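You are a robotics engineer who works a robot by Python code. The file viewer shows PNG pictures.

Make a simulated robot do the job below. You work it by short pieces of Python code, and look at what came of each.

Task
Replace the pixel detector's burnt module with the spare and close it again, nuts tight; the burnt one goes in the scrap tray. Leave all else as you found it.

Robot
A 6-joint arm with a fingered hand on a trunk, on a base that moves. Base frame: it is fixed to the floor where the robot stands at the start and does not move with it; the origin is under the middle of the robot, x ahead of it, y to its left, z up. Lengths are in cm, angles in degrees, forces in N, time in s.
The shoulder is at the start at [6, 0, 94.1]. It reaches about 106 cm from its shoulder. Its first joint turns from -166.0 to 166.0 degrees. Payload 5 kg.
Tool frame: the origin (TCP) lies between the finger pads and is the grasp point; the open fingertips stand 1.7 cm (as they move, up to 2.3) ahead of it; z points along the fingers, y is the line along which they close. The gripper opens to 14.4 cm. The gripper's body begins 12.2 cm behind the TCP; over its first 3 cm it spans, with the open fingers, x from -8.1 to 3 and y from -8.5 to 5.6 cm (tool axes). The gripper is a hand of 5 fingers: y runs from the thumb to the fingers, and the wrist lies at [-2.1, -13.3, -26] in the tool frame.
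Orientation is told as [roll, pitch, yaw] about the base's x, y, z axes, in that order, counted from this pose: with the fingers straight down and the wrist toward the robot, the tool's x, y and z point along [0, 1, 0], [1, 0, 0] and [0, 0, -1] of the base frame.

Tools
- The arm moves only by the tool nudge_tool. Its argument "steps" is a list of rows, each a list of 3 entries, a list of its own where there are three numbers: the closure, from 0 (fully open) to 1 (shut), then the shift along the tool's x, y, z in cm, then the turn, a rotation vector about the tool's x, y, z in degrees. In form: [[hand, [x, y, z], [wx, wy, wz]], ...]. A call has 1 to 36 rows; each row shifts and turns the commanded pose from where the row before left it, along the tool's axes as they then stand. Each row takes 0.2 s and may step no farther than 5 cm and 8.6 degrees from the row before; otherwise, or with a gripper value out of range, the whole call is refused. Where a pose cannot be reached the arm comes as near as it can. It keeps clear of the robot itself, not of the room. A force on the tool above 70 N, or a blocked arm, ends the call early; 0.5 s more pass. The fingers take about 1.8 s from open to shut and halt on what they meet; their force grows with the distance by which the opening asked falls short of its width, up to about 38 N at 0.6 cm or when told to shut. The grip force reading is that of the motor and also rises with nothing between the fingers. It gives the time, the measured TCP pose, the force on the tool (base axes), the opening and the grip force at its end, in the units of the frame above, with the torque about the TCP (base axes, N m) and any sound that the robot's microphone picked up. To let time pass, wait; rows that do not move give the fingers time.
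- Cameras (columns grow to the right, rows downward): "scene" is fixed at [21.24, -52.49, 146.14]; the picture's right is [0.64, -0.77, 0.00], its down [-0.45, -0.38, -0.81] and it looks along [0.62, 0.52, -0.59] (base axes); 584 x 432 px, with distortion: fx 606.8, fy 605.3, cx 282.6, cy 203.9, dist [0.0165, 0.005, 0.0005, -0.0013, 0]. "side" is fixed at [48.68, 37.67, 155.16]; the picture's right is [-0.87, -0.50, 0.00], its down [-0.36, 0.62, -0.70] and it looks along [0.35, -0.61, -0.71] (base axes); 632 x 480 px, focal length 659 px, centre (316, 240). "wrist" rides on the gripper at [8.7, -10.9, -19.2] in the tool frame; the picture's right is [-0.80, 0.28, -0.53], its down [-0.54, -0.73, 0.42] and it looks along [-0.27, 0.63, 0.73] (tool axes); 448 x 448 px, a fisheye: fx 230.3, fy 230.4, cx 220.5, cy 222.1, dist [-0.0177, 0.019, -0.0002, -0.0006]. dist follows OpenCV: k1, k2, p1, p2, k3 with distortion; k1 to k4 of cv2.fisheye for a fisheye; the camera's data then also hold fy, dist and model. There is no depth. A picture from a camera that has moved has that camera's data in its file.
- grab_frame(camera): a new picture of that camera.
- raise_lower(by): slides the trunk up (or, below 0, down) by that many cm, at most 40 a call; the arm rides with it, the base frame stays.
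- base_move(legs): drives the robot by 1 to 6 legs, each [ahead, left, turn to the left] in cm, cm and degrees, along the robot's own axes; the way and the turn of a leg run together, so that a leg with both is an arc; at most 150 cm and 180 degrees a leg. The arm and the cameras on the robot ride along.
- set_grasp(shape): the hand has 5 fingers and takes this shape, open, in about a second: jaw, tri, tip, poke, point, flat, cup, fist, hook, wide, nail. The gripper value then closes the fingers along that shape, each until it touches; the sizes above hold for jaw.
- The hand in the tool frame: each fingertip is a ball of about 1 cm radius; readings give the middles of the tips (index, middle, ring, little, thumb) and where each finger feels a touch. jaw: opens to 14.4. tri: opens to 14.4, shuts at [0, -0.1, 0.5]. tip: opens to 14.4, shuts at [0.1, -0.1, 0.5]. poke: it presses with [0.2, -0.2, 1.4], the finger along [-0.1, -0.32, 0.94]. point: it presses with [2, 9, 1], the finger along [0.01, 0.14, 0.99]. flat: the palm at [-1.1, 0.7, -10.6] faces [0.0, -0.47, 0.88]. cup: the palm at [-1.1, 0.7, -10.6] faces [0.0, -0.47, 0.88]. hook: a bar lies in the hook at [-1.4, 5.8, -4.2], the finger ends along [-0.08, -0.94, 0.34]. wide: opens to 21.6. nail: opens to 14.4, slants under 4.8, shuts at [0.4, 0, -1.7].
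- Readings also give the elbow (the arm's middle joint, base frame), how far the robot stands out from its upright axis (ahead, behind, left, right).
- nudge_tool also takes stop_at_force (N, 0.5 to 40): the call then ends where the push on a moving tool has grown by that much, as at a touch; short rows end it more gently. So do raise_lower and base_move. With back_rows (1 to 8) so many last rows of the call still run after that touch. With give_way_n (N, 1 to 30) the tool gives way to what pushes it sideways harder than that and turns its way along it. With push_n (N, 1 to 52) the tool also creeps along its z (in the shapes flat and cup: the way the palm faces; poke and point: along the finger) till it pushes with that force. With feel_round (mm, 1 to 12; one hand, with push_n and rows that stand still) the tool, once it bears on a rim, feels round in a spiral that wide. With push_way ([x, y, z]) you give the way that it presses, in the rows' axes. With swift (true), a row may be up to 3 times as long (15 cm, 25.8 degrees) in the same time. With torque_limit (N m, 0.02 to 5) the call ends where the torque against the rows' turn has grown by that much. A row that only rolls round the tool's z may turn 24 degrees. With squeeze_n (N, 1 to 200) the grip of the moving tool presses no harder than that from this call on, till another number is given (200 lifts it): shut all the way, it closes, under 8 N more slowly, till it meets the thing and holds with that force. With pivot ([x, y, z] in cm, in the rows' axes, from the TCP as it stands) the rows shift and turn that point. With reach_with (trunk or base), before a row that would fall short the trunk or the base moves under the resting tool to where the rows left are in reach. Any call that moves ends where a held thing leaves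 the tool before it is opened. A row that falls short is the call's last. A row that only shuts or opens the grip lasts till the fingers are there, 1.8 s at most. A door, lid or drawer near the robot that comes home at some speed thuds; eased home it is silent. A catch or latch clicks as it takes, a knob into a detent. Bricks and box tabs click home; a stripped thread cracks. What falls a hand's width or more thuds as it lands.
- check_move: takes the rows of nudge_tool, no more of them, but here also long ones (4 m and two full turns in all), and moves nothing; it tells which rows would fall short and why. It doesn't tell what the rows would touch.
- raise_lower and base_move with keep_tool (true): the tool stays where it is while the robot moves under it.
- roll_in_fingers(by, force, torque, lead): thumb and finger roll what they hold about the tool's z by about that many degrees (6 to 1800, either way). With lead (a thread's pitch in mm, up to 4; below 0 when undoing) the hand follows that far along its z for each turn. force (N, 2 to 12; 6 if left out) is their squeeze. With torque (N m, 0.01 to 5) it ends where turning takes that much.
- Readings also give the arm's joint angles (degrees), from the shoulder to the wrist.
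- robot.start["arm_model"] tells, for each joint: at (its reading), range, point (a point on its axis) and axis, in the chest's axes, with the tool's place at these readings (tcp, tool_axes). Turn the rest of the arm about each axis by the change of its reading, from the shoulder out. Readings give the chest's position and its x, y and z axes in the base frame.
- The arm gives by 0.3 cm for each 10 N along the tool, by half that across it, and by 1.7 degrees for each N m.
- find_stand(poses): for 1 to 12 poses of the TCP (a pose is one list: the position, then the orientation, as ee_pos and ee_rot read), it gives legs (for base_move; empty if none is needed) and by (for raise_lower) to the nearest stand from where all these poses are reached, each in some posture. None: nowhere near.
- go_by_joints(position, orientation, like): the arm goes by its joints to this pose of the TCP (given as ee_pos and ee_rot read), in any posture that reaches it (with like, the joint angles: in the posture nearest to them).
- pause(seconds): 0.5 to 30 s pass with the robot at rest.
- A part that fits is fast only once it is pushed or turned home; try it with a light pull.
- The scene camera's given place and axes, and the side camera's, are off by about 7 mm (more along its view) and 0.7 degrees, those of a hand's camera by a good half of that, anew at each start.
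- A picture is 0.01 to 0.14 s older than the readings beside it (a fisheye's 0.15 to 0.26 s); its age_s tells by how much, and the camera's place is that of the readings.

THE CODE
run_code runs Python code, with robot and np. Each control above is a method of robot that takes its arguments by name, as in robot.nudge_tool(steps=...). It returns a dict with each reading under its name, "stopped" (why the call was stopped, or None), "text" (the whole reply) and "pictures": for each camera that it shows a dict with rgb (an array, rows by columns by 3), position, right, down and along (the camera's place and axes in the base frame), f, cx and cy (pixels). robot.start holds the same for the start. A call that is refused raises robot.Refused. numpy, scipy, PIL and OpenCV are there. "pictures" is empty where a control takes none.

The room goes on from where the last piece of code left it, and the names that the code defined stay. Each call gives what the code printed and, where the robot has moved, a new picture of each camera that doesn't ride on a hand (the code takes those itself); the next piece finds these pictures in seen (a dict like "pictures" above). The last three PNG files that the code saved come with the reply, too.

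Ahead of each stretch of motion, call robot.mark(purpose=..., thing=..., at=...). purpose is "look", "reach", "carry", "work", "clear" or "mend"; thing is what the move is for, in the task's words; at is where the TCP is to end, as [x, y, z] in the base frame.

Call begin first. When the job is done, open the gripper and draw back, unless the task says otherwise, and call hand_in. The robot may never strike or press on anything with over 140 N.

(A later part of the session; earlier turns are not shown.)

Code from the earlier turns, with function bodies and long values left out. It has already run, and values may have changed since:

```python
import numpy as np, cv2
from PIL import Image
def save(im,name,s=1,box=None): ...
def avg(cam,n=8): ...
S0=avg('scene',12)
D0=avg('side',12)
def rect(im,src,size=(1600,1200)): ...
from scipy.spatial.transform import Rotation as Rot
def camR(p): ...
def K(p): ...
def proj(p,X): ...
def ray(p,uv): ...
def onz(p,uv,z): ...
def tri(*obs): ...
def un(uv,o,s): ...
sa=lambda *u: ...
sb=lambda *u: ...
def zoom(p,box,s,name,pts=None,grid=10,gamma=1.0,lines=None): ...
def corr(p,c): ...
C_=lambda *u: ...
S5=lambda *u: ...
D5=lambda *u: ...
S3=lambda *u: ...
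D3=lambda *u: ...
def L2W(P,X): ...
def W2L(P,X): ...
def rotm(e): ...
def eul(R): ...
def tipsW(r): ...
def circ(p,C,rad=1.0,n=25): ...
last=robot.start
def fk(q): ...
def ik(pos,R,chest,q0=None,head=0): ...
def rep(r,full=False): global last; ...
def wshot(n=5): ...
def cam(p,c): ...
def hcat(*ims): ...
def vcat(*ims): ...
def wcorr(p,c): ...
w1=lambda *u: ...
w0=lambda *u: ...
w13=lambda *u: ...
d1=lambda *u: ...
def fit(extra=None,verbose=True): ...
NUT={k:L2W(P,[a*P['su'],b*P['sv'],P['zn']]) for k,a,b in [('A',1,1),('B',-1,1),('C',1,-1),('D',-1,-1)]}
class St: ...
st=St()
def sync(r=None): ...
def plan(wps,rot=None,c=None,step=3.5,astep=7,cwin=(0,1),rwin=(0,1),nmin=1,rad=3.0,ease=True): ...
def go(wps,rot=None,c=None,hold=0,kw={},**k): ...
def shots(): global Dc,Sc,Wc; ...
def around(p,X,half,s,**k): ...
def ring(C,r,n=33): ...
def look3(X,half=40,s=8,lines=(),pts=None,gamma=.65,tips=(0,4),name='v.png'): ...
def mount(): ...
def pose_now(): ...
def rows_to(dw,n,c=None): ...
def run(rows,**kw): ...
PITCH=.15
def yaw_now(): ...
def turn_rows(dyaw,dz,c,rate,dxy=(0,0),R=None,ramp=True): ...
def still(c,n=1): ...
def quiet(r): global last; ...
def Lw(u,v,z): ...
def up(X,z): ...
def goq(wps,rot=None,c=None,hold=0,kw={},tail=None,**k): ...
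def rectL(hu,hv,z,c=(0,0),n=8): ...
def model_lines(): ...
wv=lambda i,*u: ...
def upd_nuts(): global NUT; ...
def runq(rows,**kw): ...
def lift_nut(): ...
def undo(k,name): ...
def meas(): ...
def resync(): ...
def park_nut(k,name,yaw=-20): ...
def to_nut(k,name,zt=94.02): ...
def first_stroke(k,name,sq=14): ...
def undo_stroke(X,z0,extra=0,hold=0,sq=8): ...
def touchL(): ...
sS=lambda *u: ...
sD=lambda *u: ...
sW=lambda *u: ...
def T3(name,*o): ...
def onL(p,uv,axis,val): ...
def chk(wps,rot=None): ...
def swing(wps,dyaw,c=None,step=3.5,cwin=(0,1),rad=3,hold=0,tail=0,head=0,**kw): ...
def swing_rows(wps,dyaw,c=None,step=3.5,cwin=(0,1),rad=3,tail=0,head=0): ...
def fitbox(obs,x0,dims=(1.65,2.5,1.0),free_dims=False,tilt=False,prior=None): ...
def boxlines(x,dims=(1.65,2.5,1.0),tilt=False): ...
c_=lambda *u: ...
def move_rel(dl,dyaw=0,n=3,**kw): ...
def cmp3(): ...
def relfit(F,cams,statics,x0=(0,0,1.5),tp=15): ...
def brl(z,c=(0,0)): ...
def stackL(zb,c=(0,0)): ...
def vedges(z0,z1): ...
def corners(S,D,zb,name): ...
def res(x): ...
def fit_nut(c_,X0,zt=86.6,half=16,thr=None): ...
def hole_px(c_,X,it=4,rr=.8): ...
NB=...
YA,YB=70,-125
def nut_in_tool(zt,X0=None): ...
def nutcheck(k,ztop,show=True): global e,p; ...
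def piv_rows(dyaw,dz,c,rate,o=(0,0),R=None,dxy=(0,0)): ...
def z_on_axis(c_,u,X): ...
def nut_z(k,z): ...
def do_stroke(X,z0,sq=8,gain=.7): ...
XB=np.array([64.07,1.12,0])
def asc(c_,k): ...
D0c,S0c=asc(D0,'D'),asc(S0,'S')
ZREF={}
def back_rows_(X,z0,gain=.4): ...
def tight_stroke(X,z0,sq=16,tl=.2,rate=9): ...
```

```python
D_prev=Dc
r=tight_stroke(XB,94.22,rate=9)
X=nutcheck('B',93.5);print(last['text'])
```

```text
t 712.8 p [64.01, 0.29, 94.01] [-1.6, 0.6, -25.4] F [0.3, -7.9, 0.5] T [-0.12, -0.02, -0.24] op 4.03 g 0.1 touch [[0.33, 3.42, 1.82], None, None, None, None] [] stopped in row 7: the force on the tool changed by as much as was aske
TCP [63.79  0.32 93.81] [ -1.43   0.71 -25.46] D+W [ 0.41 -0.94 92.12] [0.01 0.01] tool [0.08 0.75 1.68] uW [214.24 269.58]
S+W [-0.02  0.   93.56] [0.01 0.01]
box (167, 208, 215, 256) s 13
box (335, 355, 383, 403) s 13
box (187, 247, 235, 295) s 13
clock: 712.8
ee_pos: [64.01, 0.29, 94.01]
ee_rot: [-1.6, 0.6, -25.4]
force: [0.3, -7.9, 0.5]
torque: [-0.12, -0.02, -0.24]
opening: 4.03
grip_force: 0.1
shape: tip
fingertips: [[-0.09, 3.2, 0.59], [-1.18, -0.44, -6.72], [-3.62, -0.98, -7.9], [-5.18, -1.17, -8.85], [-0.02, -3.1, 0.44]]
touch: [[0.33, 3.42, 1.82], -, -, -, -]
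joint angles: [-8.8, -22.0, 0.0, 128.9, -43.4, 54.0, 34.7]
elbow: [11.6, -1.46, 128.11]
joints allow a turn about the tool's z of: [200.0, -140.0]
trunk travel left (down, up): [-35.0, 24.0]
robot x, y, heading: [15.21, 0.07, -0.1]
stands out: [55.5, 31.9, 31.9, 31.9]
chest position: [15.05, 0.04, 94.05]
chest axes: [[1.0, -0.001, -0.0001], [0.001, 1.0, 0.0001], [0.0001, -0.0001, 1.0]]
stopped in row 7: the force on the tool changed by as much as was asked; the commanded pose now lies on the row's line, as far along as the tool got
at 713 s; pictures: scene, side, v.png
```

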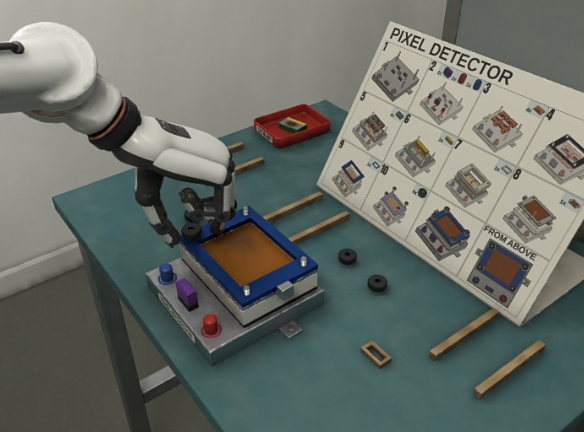

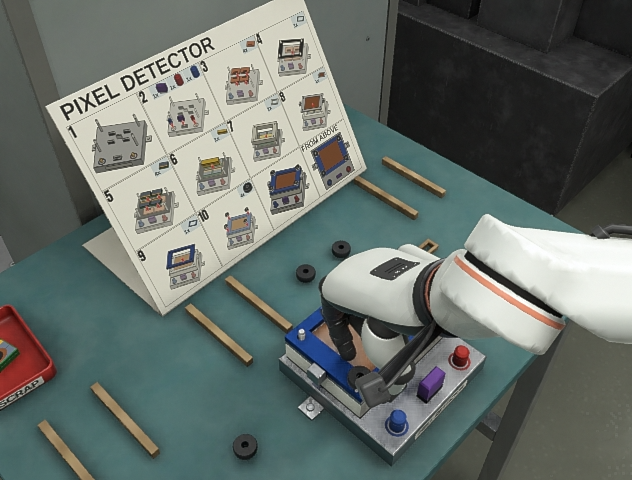

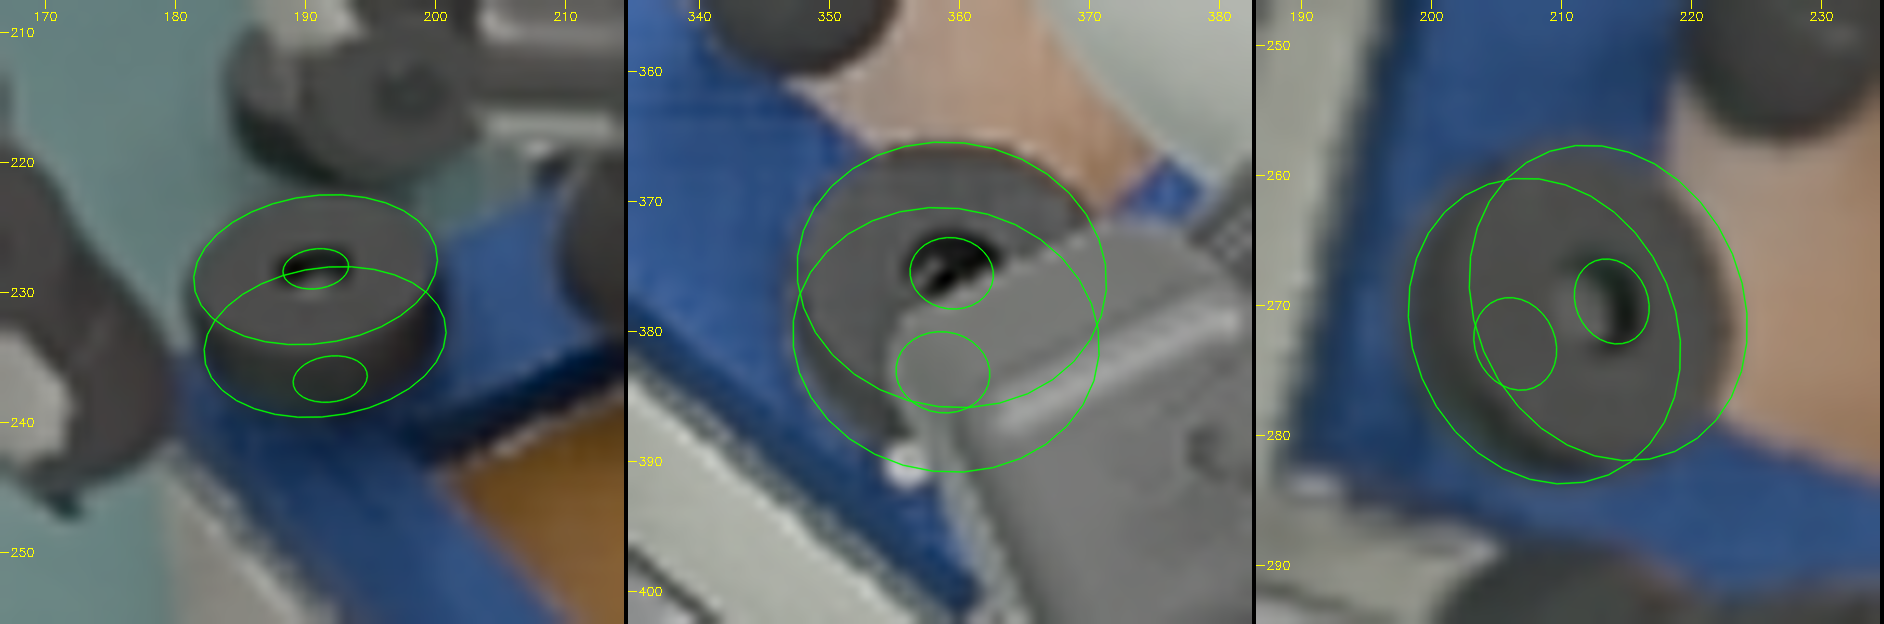

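```python
robot.mark(purpose='mend',thing='the near-left nut (fingernail caught on the frame)',at=[64.07,1.12,94.8])
st.R=rotm([0,0,-25.4])
a,R=turn_rows(-4,.25,.73,8)
b,R=turn_rows(0,.55,.73,8,R=R)
r=runq(a+b+still(.73,1),stop_at_force=14)
print(meas())
```

```text
t 714.4 p [64.02, 0.63, 94.66] [-1.4, 0.6, -28.5] F [1.1, -0.6, 0.0] T [-0.02, -0.05, 0.02] op 3.88 g 0.0 touch None [] 
(array([63.86,  0.49, 94.68]), array([ -1.24,   0.72, -28.56]))
at 714 s; pictures: scene, side
```

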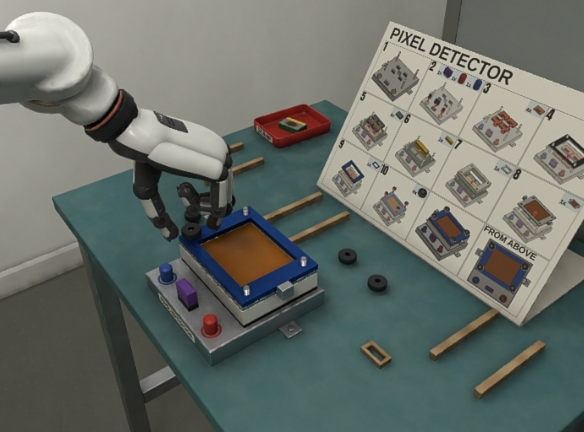

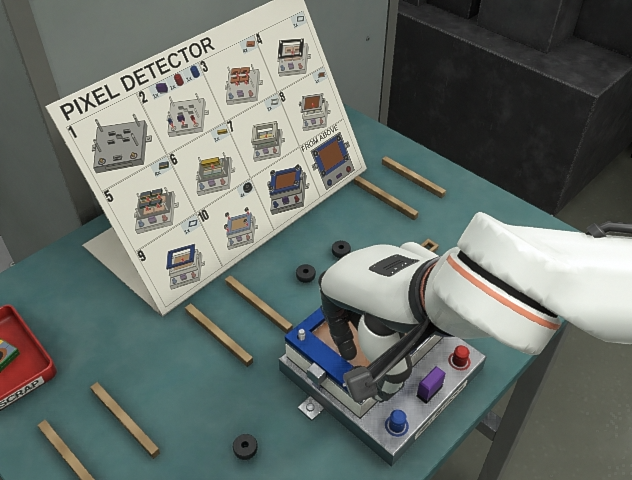

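```python
robot.mark(purpose='work',thing='the near-left nut',at=[64.1,1.1,94.22])
resync()
rows,(p1,R1,c1)=plan([[64.08,1.08,94.75]],[0,0,YA],None,astep=8.4,ease=False)
rows+=[[.73,[0,0,.26],[0,0,0]]]*2
r=runq(rows+still(.73,1),stop_at_force=10)
print(nut_in_tool(93.55,up(NUT['B'],93.55)))
```

```text
t 717.7 p [64.26, 1.21, 94.34] [0.3, 0.0, 69.8] F [-0.2, 0.5, 0.0] T [0.01, 0.03, -0.01] op 3.89 g 0.1 touch None [] 
(array([64.31,  1.08, 93.55]), array([-0.09,  0.16,  0.69]), array([218.69, 272.68]), array([64.17,  0.96, 94.24]), array([ 0.41,  0.02, 69.96]))
at 718 s; pictures: scene, side
```

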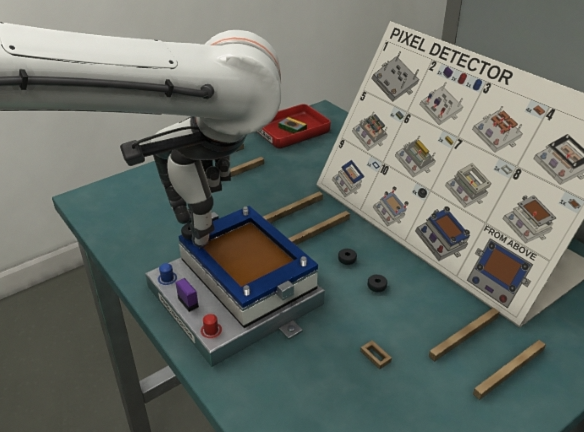

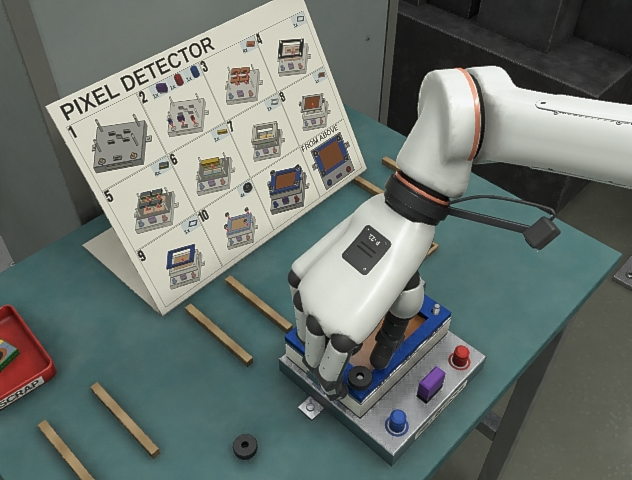

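```python
runq(still(1),squeeze_n=16)
b,R=turn_rows(YB-yaw_now(),-.06,1,9)
r=runq(b+still(1,2),torque_limit=.2,stop_at_force=18);print(r['text'])
X=nutcheck('B',93.5)
```

```text
t 719.2 p [64.27, 1.26, 94.39] [0.3, 0.0, 69.8] F [0.45, 0.93, 0.5] T [0.02, 0.0, 0.03] op 2.3 g 15.8 touch [[0.1, 1.17, 0.82], None, None, None, [0.11, -1.52, 0.81]] [] 
t 724.6 p [64.34, 0.82, 94.55] [0.1, 0.0, -124.8] F [5.78, -6.67, 5.75] T [-0.06, -0.05, 0.13] op 2.07 g 5.2 touch [[-0.18, 1.2, 0.89], None, None, None, [-0.04, -1.21, 0.94]] [] 
clock: 724.6
ee_pos: [64.34, 0.82, 94.55]
ee_rot: [0.1, 0.0, -124.8]
force: [5.6, -7.0, 6.0]
mean force: [5.78, -6.67, 5.75]
torque: [-0.06, -0.05, 0.13]
opening: 2.07
grip_force: 5.2
shape: tip
fingertips: [[0.21, 1.57, 0.59], [-1.24, -0.41, -7.41], [-3.62, -0.89, -8.41], [-5.25, -1.01, -9.26], [0.12, -2.0, 0.34]]
touch: [[-0.18, 1.2, 0.89], -, -, -, [-0.04, -1.21, 0.94]]
joint angles: [-14.9, 10.3, 0.0, 95.7, -69.9, 128.8, 94.2]
elbow: [30.83, 2.66, 128.08]
joints allow a turn about the tool's z of: [100.0, -120.0]
trunk travel left (down, up): [-35.0, 24.0]
robot x, y, heading: [15.2, 0.03, -0.1]
stands out: [65.5, 31.9, 31.9, 31.9]
chest position: [15.25, -0.05, 93.99]
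chest axes: [[1.0, -0.0016, -0.001], [0.0016, 1.0, -0.0002], [0.001, 0.0002, 1.0]]
TCP [64.37  0.8  94.64] [   0.33    0.04 -124.78] D+W [-0.01 -0.04 93.79] [0.01 0.01] tool [-0.35  0.07  0.84] uW [219.64 274.76]
S+W [-0.24 -0.05 93.55] [0.08 0.08]
box (167, 208, 215, 256) s 13
box (335, 355, 383, 403) s 13
box (191, 253, 239, 301) s 13
at 725 s; pictures: scene, side, v.png
```

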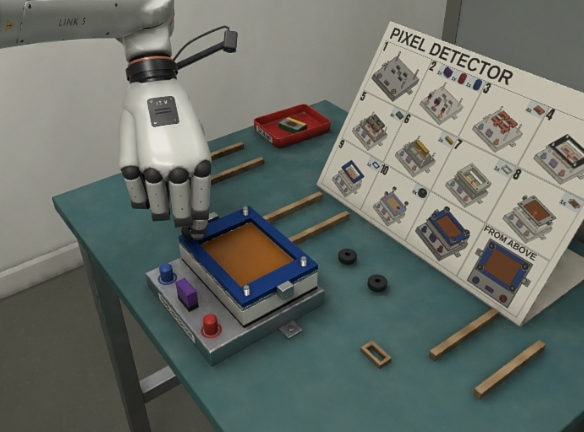

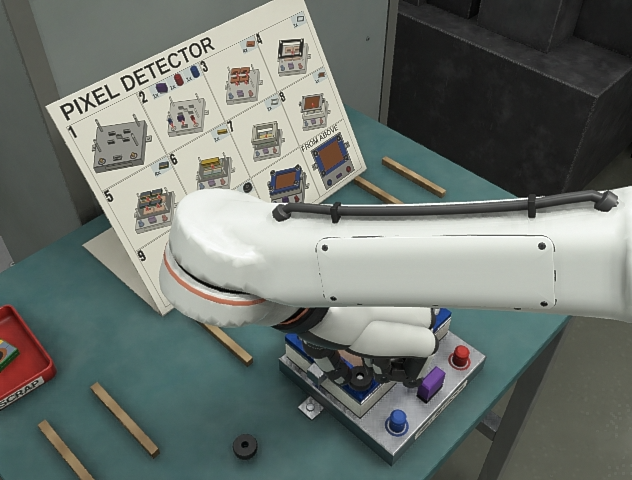

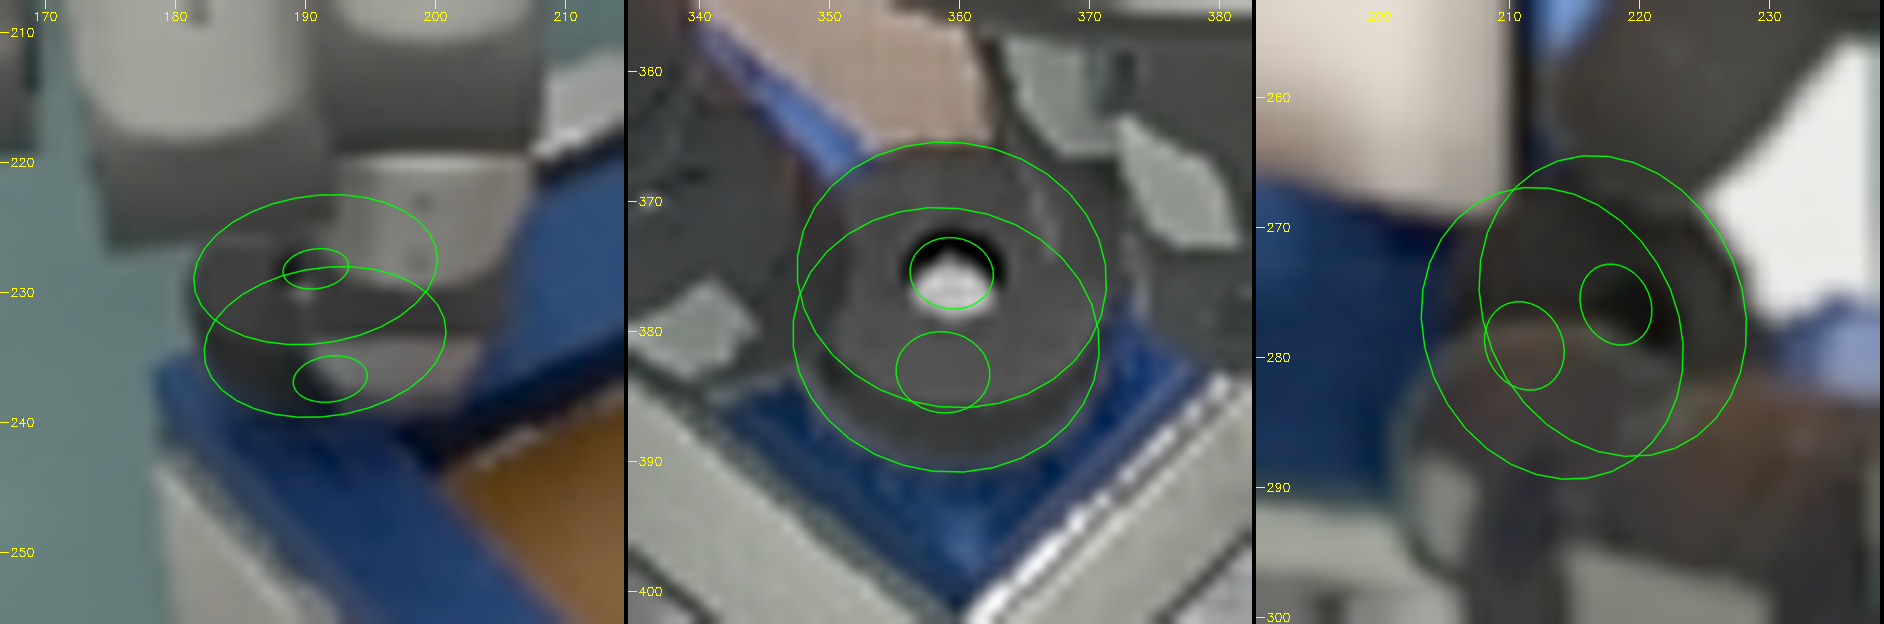

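```python
runq(still(.73),squeeze_n=20)
p=resync();print(p,eul(st.R))
rows,_=plan([[63.92,1.14,p[2]-.1],[63.92,1.14,94.02]],[0,0,-108],None,astep=8,rad=.2,nmin=4)
r=runq(rows+still(.73,1),stop_at_force=6)
print(nut_in_tool(93.53,up(NUT['B'],93.55)))
```

```text
t 727.1 p [64.42, 0.82, 94.63] [-0.1, -0.2, -125.1] F [-0.07, -0.56, 0.53] T [-0.01, 0.04, 0.04] op 4.1 g 0.1 touch None [] 
[64.4   0.84 94.74] [   0.12   -0.09 -125.06]
t 728.7 p [63.63, 1.42, 93.95] [-0.3, -0.3, -109.8] F [-1.3, 0.2, 5.1] T [-0.2, 0.18, -0.12] op 4.04 g 0.0 touch None [] stopped in row 5: the force on the tool changed by as much as was aske
(array([63.86,  0.99, 93.53]), array([0.44, 0.27, 0.47]), array([215.95, 268.93]), array([63.53,  1.39, 94.  ]), array([  -0.12,   -0.27, -109.74]))
at 730 s; pictures: scene, side
```

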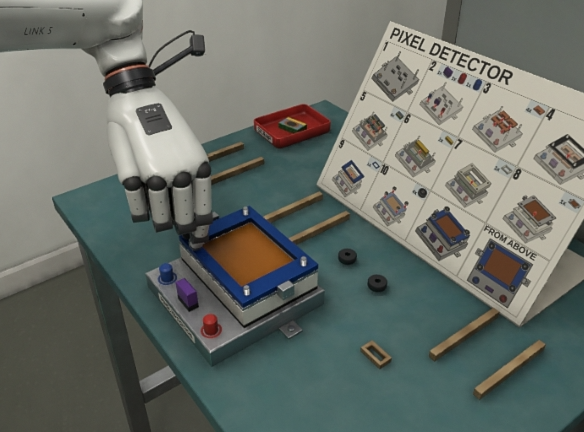

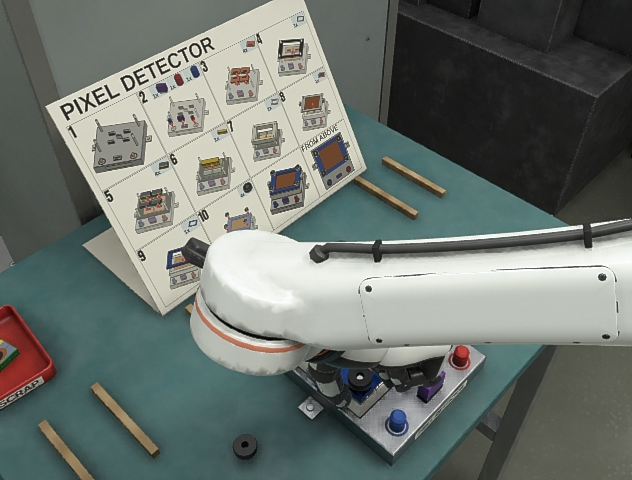

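```python
st.R=rotm([0,0,-109.8])
r=runq(rows_to([.08,-.08,.17],1)+rows_to([.24,-.22,0],2)+still(.73,2),stop_at_force=8)
print(nut_in_tool(93.53,up(NUT['B'],93.55)))
```

```text
t 731.2 p [63.97, 1.21, 94.16] [-0.3, -0.2, -109.8] F [-0.36, 0.1, 0.36] T [0.01, -0.01, 0.02] op 4.01 g 0.1 touch None [] 
(array([63.87,  1.22, 93.53]), array([0.09, 0.09, 0.58]), array([217.67, 272.17]), array([63.82,  1.34, 94.11]), array([  -0.19,   -0.21, -109.74]))
at 731 s; pictures: scene, side
```

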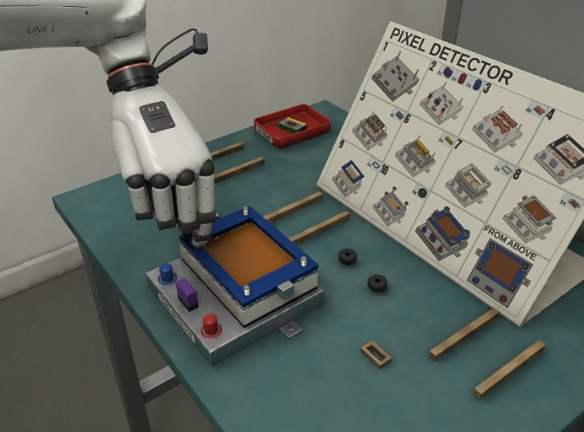

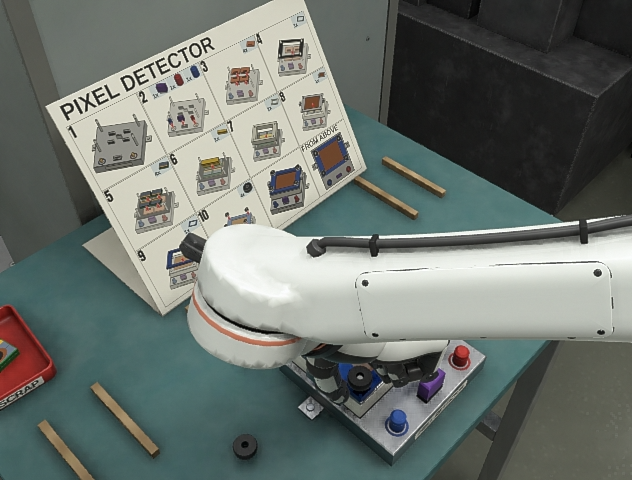

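```python
runq(still(1),squeeze_n=20)
b,R=turn_rows(-28,-.06,1,3.5)
r=runq(b+still(1,2),torque_limit=.2,stop_at_force=15);print(r['text'])
X=nutcheck('B',93.5)
```

```text
t 732.7 p [63.95, 1.23, 94.07] [-0.4, -0.2, -109.8] F [-0.46, 0.45, 0.02] T [0.05, 0.02, -0.05] op 2.45 g 19.8 touch [[0.19, 1.5, 0.43], None, None, None, [0.22, -1.32, 0.55]] [] 
t 736.2 p [63.94, 1.21, 94.11] [-0.1, -0.1, -137.8] F [1.66, 3.14, 1.91] T [0.04, -0.03, 0.2] op 2.29 g 19.5 touch [[0.04, 1.32, 0.58], None, None, None, [-0.11, -1.3, 0.44]] [] 
clock: 736.2
ee_pos: [63.94, 1.21, 94.11]
ee_rot: [-0.1, -0.1, -137.8]
force: [1.6, 3.4, 2.4]
mean force: [1.66, 3.14, 1.91]
torque: [0.04, -0.03, 0.2]
opening: 2.29
grip_force: 19.5
shape: tip
fingertips: [[0.07, 1.83, 0.5], [-1.2, -0.38, -8.41], [-3.6, -0.59, -9.28], [-5.21, -0.74, -9.97], [-0.07, -2.09, 0.45]]
touch: [[0.04, 1.32, 0.58], -, -, -, [-0.11, -1.3, 0.44]]
joint angles: [-12.9, 13.3, 0.0, 92.5, -68.8, 135.9, 99.4]
elbow: [32.62, 2.96, 127.62]
joints allow a turn about the tool's z of: [90.0, -250.0]
trunk travel left (down, up): [-35.0, 24.0]
robot x, y, heading: [15.19, 0.04, -0.1]
stands out: [65.8, 31.9, 31.9, 31.9]
chest position: [15.14, -0.04, 94.06]
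chest axes: [[1.0, -0.0015, -0.0009], [0.0015, 1.0, -0.0008], [0.0009, 0.0008, 1.0]]
TCP [63.84  1.24 94.14] [   0.09   -0.01 -137.89] D+W [ 0.21  0.04 94.11] [0.05 0.05] tool [ 0.45 -0.17  0.03] uW [216.83 271.79]
S+W [ 0.04  0.21 94.02] [0.17 0.17]
box (167, 208, 215, 256) s 13
box (335, 355, 383, 403) s 13
box (188, 249, 236, 297) s 13
at 736 s; pictures: scene, side, v.png
```

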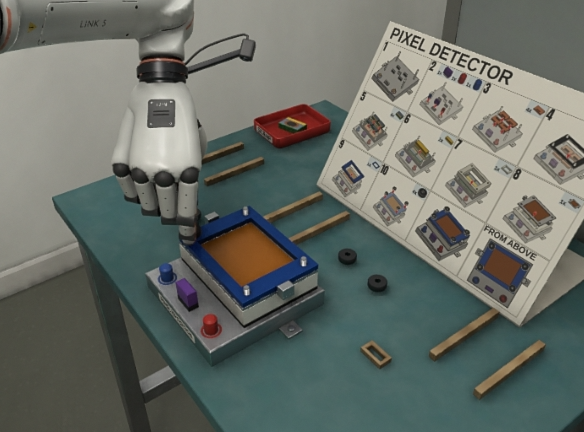

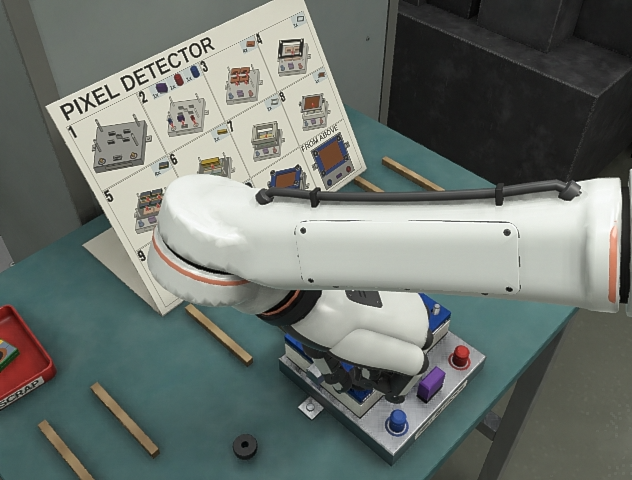

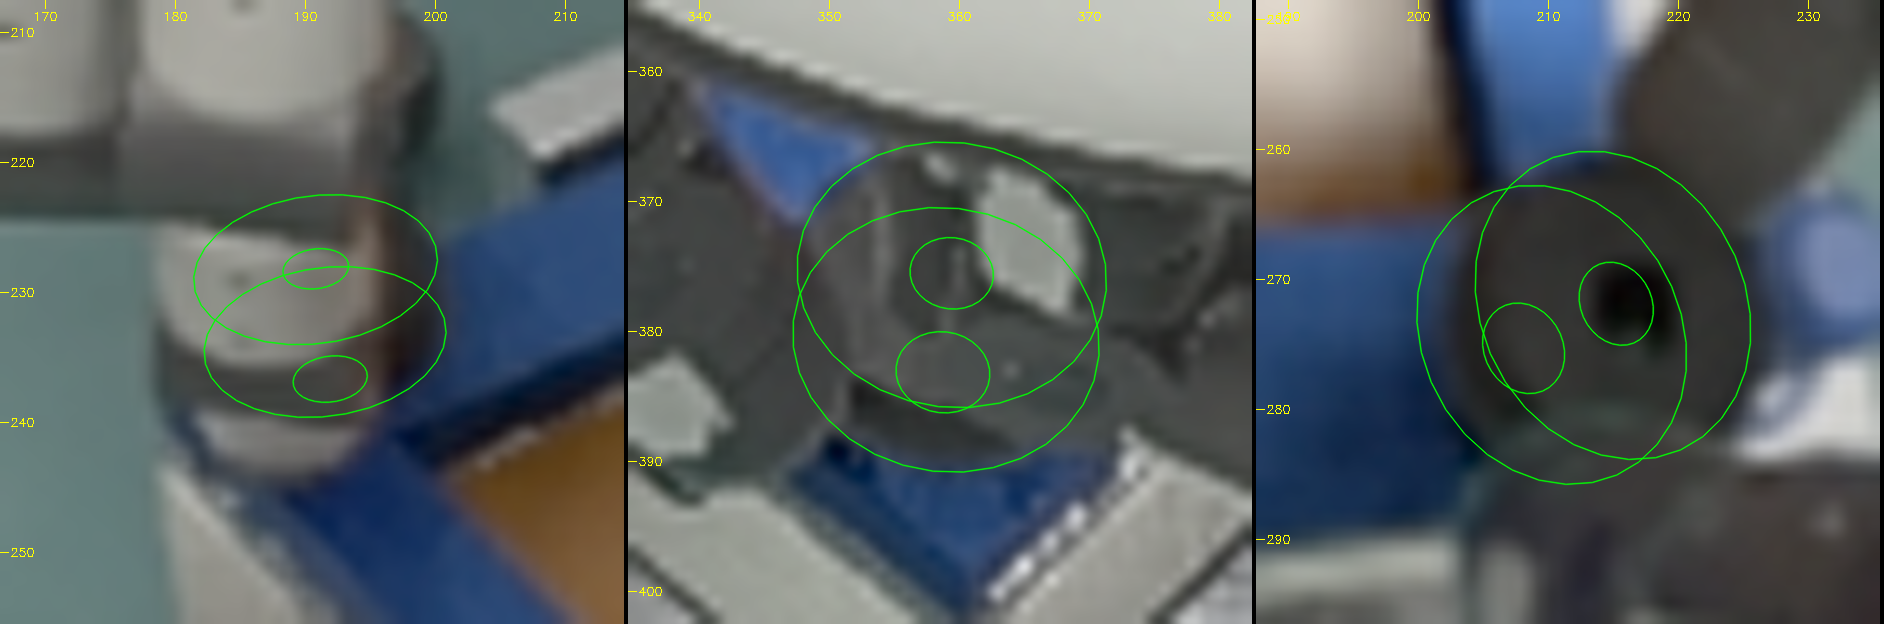

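```python
b,R=turn_rows(-16,0,1,2,ramp=False)
r=runq(still(1,2)+b+still(1,2),torque_limit=.08,stop_at_force=15,squeeze_n=30);print(r['text'])
```

```text
t 740.0 p [63.89, 1.15, 94.8] [0.2, 0.0, -154.0] F [0.52, 4.45, 10.64] T [-0.09, 0.11, -0.07] op 1.76 g 24.5 touch [[-0.02, 1.24, 1.29], None, None, None, [0.03, -1.22, 1.34]] [] stopped in row 12: the force on the tool changed by as much as was ask
clock: 740.0
ee_pos: [63.89, 1.15, 94.8]
ee_rot: [0.2, 0.0, -154.0]
force: [-2.4, 0.1, 9.3]
mean force: [0.52, 4.45, 10.64]
torque: [-0.09, 0.11, -0.07]
opening: 1.76
grip_force: 24.5
shape: tip
fingertips: [[0.21, 1.24, 0.29], [-1.22, -0.33, -8.08], [-3.61, -0.65, -9.06], [-5.21, -0.89, -9.76], [0.51, -1.05, 0.23]]
touch: [[-0.02, 1.24, 1.29], -, -, -, [0.03, -1.22, 1.34]]
joint angles: [-9.6, 16.4, 0.0, 87.4, -68.7, 145.4, 104.8]
elbow: [34.85, 2.13, 126.98]
joints allow a turn about the tool's z of: [70.0, -150.0]
trunk travel left (down, up): [-35.0, 24.0]
robot x, y, heading: [15.19, 0.03, -0.1]
stands out: [66.5, 31.9, 31.9, 31.9]
chest position: [15.1, -0.07, 94.06]
chest axes: [[1.0, -0.0018, -0.0005], [0.0018, 1.0, -0.0006], [0.0005, 0.0006, 1.0]]
stopped in row 12: the force on the tool changed by as much as was asked; the commanded pose now lies on the row's line, as far along as the tool got
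at 740 s; pictures: scene, side
```

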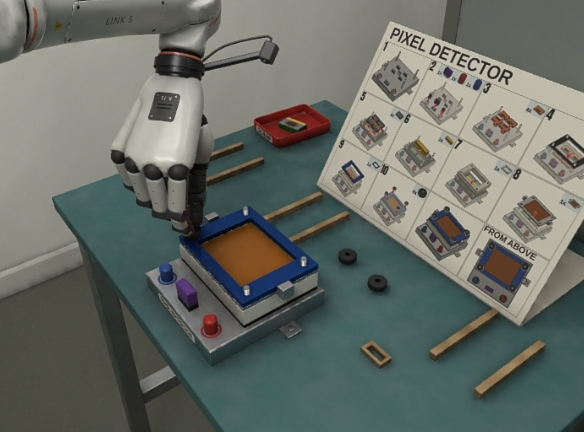

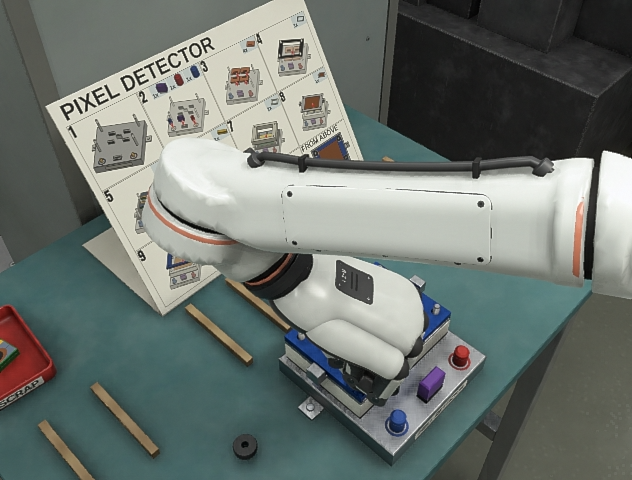

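```python
robot.mark(purpose='clear',thing='the near-left nut',at=[63.9,1.15,97.5])
st.R=rotm([0,0,-154]);st.p=np.array([63.9,1.15,94.6])
runq(still(.71),squeeze_n=8)
def to_bench(k,name):
    X=NB[k];robot.mark(purpose='reach',thing=name,at=[float(v) for v in up(X,86.9)])
    p0=st.p.copy();head=rows_to([0,0,.8],1)+rows_to([0,0,1.7],1);st.p=p0+[0,0,2.5]
    y=yaw_now()
    rows=head+swing_rows([up(st.p,98),up(X,98),up(X,88.8)],YA-y,c=.71,cwin=(0,.3),rad=3,tail=2)+still(.71,1)
    st.p=p0;assert len(rows)<=36,len(rows)
    runq(rows,squeeze_n=8)
    r=nut_in_tool(86.35,X);print('cmd',st.p,eul(st.R),r);return r
rr=to_bench('C','the far-right nut on the bench')
shots()
look3(NB['C'],half=30,s=10,name='v.png',lines=[ring(NB['C'],1.3),ring(NB['C'],.35)])
Image.fromarray(hcat(*[around(c_,up(NUT['B'],93),20,15,gamma=.65,lines=[ring(up(NUT['B'],93.5),1.3),ring(up(NUT['B'],93.5),.35)]) for c_ in (S0c,Sc,Dc)])).save('w.png')
```

```text
t 742.3 p [63.89, 1.13, 94.84] [0.2, -0.2, -154.2] F [-0.73, 0.93, 0.83] T [-0.02, 0.01, 0.03] op 4.36 g 0.1 touch None [] 
t 749.3 p [78.61, -21.15, 88.57] [-0.1, -0.2, 70.3] F [-0.1, 1.1, -0.7] T [0.02, -0.01, -0.03] op 4.33 g 0.1 touch None [] 
cmd [ 78.3  -21.24  88.8 ] [ 0.  0. 70.] (array([ 78.21, -21.15,  86.35]), array([ 0.4 , -0.09,  2.21]), array([207.18, 275.89]), array([ 78.62, -21.21,  88.56]), array([ 0.12, -0.18, 70.5 ]))
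box (347, 250, 407, 310) s 10
box (310, 216, 370, 276) s 10
box (178, 247, 238, 307) s 10
box (171, 211, 211, 251) s 15
box (171, 211, 211, 251) s 15
box (339, 358, 379, 398) s 15
at 749 s; pictures: scene, side, v.png, w.png
```

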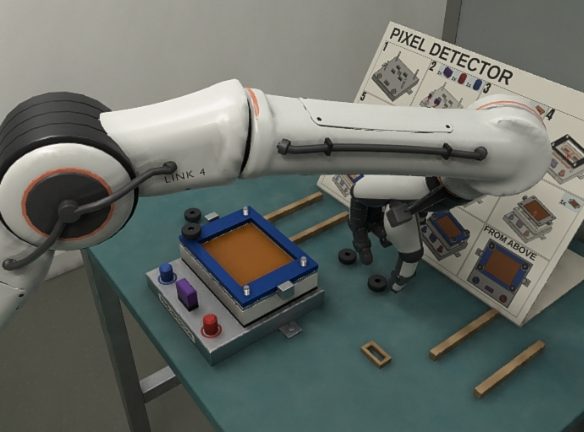

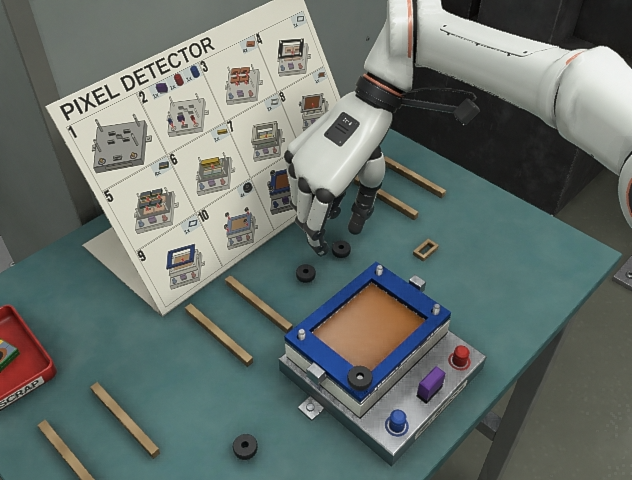

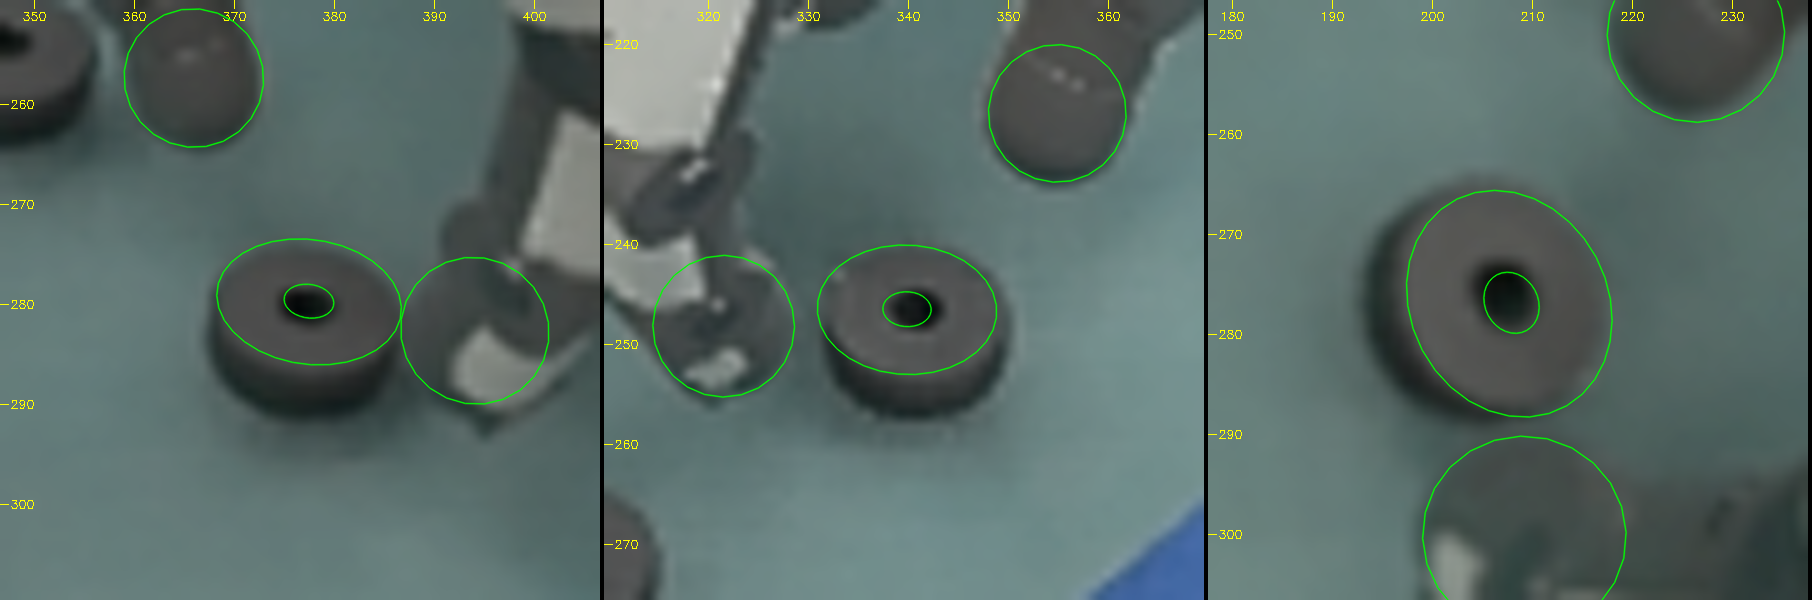

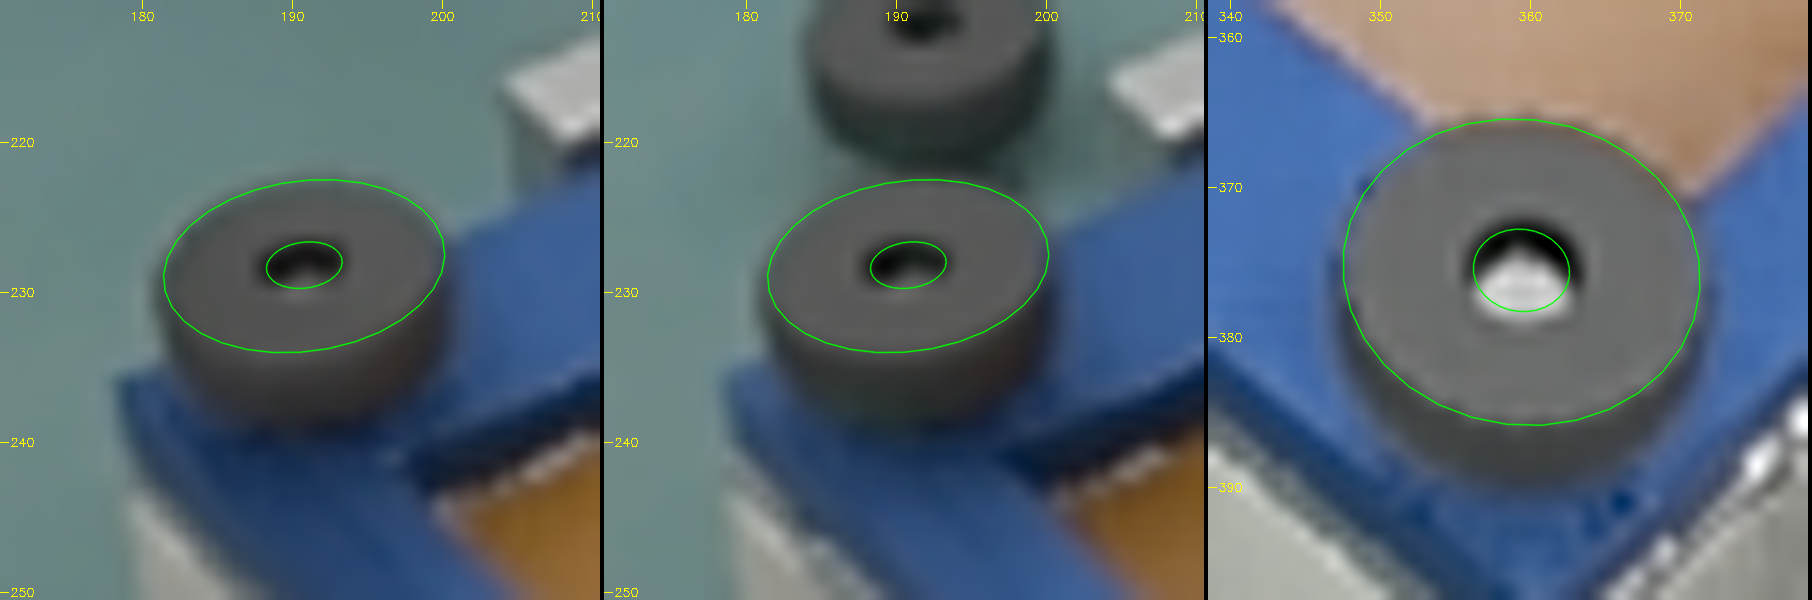

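```python
def descend_on(k,zt=86.5,zg=86.95):
    X,o,u,p,e=nut_in_tool(zt,NB[k]);print('nut',X,o)
    d=up(X,zg)-p;print('d',d)
    rv=np.degrees(Rot.from_matrix(rotm(e).T@rotm([0,0,YA])).as_rotvec())*.7
    st.p=p;st.R=rotm(e)
    rows=[[.71,[float(v) for v in st.R.T@np.array([d[0]/2,d[1]/2,d[2]*.25])],[float(v) for v in rv/2]]]*2+rows_to([0,0,d[2]*.5],4)
    runq(rows,stop_at_force=2.5);st.R=rotm([0,0,YA])
    r=nut_in_tool(zt,NB[k]);print(r);return r
rr=descend_on('C')
shots()
look3(NB['C'],half=30,s=10,name='v.png',lines=[ring(NB['C'],1.3),ring(NB['C'],.35)])
```

```text
nut [ 78.13 -21.2   86.5 ] [ 0.46 -0.17  2.06]
d [-0.49  0.   -1.61]
t 751.0 p [78.05, -21.0, 87.2] [0.0, -0.2, 69.8] F [1.1, -0.8, -0.2] T [-0.02, 0.01, -0.04] op 4.33 g 0.0 touch None [] 
(array([ 78.24, -21.1 ,  86.5 ]), array([-0.05, -0.  ,  0.65]), array([218.09, 273.73]), array([ 78.2 , -21.08,  87.15]), array([ 0.09, -0.22, 69.97]))
box (347, 250, 407, 310) s 10
box (310, 216, 370, 276) s 10
box (188, 245, 248, 305) s 10
at 751 s; pictures: scene, side, v.png
```

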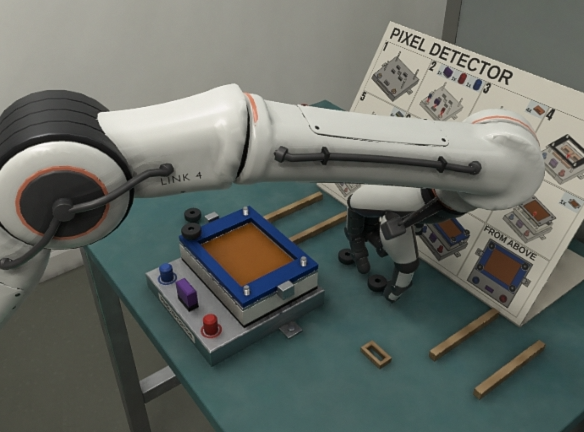

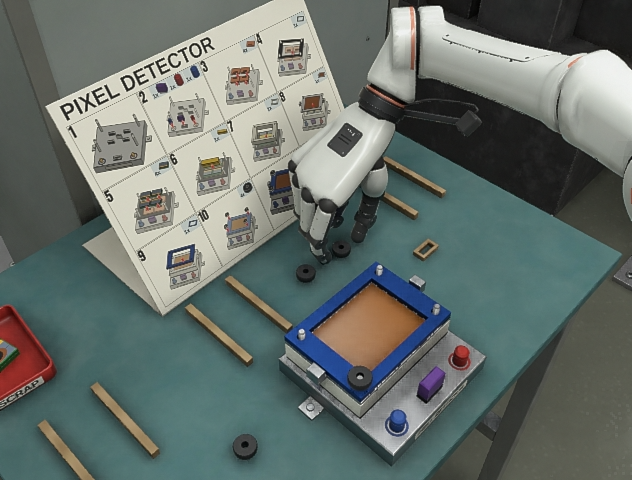

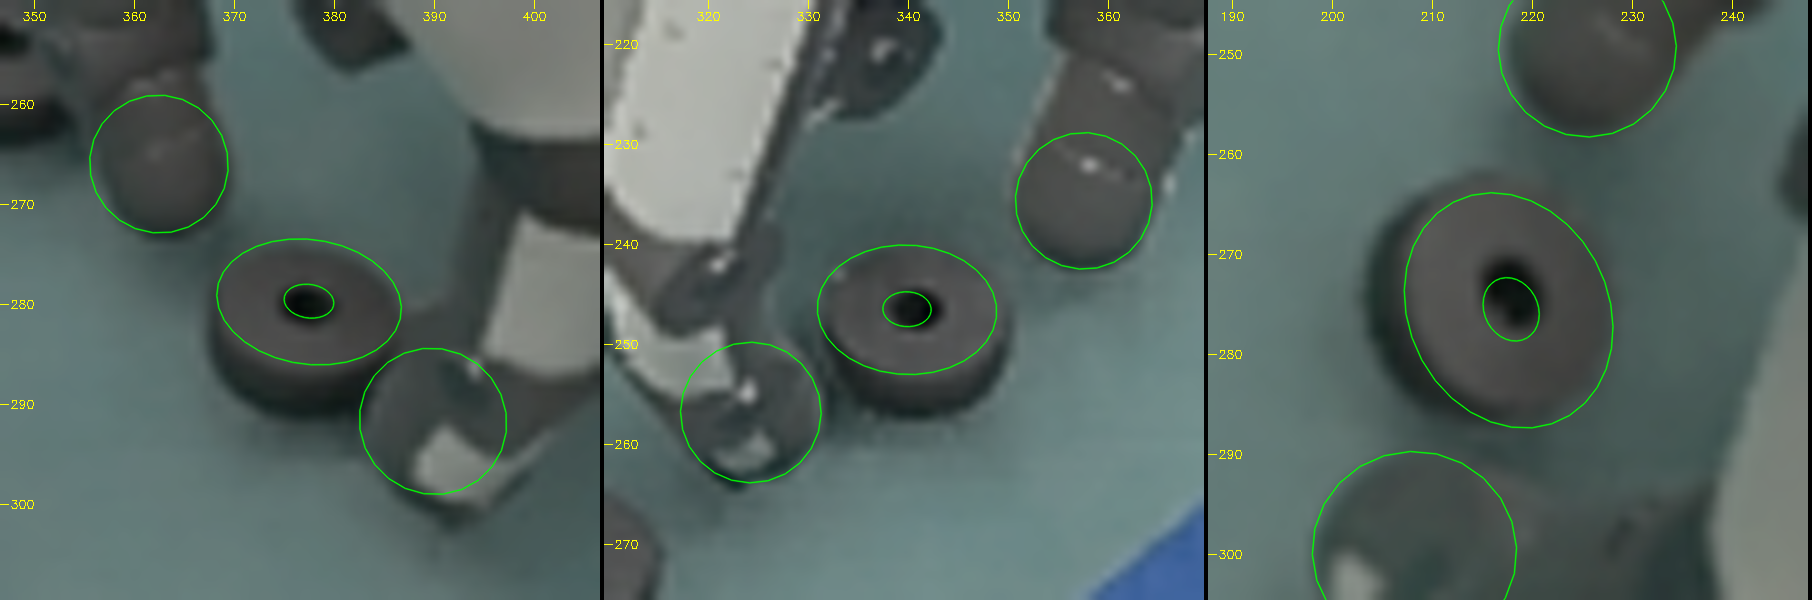

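```python
def pinch_carry(k,name,dz,dxy=(0,0)):
    if abs(dz)>.03: runq(rows_to([dxy[0],dxy[1],dz],2),stop_at_force=2.5)
    runq(still(1),squeeze_n=8);print(last['fingertips'][0],last['fingertips'][4],nut_in_tool(86.5,NB[k]))
    robot.mark(purpose='carry',thing=name,at=[float(v) for v in up(NUT[k],94.55)])
    resync()
    goq([up(st.p,97.2),up(NUT[k],97.2),up(NUT[k],95.55)],rot=[0,0,YA],step=3,rad=2.5,hold=1)
    return nutcheck(k,95.15)
X=pinch_carry('C','the far-right nut',-.22)
```

```text
t 751.9 p [78.01, -20.89, 86.86] [0.0, -0.2, 69.8] F [0.1, 0.1, 0.6] T [-0.03, 0.03, -0.01] op 4.33 g 0.1 touch None [] 
t 753.6 p [78.05, -20.93, 86.87] [-0.1, -0.2, 69.8] F [0.15, 0.17, 0.27] T [-0.03, 0.03, -0.03] op 2.14 g 7.8 touch [[0.08, 0.97, 0.61], None, None, None, [0.07, -1.68, 0.47]] [] 
[0.21, 1.81, 0.61] [0.04, -2.37, 0.43] (array([ 78.27, -21.38,  86.5 ]), array([-0.22, -0.16,  0.53]), array([219.55, 275.44]), array([ 78.12, -21.16,  87.03]), array([ 0.16, -0.16, 69.93]))
t 756.0 p [69.12, -14.8, 95.59] [-0.1, -0.2, 69.8] F [-0.4, -0.8, 0.6] T [0.02, 0.0, 0.0] op 2.15 g 8.0 touch [[0.05, 0.99, 0.62], None, None, None, [0.04, -1.58, 0.47]] [] 
TCP [ 69.21 -14.85  95.51] [ 0.06 -0.15 69.92] D+W [-0.17 -0.27 95.18] [0.09 0.09] tool [-0.03 -0.3   0.33] uW [219.61 275.43]
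S+W [-0.14 -0.15 95.07] [0.15 0.15]
box (279, 225, 327, 273) s 13
box (356, 235, 404, 283) s 13
box (193, 251, 241, 299) s 13
at 756 s; pictures: scene, side, v.png
```

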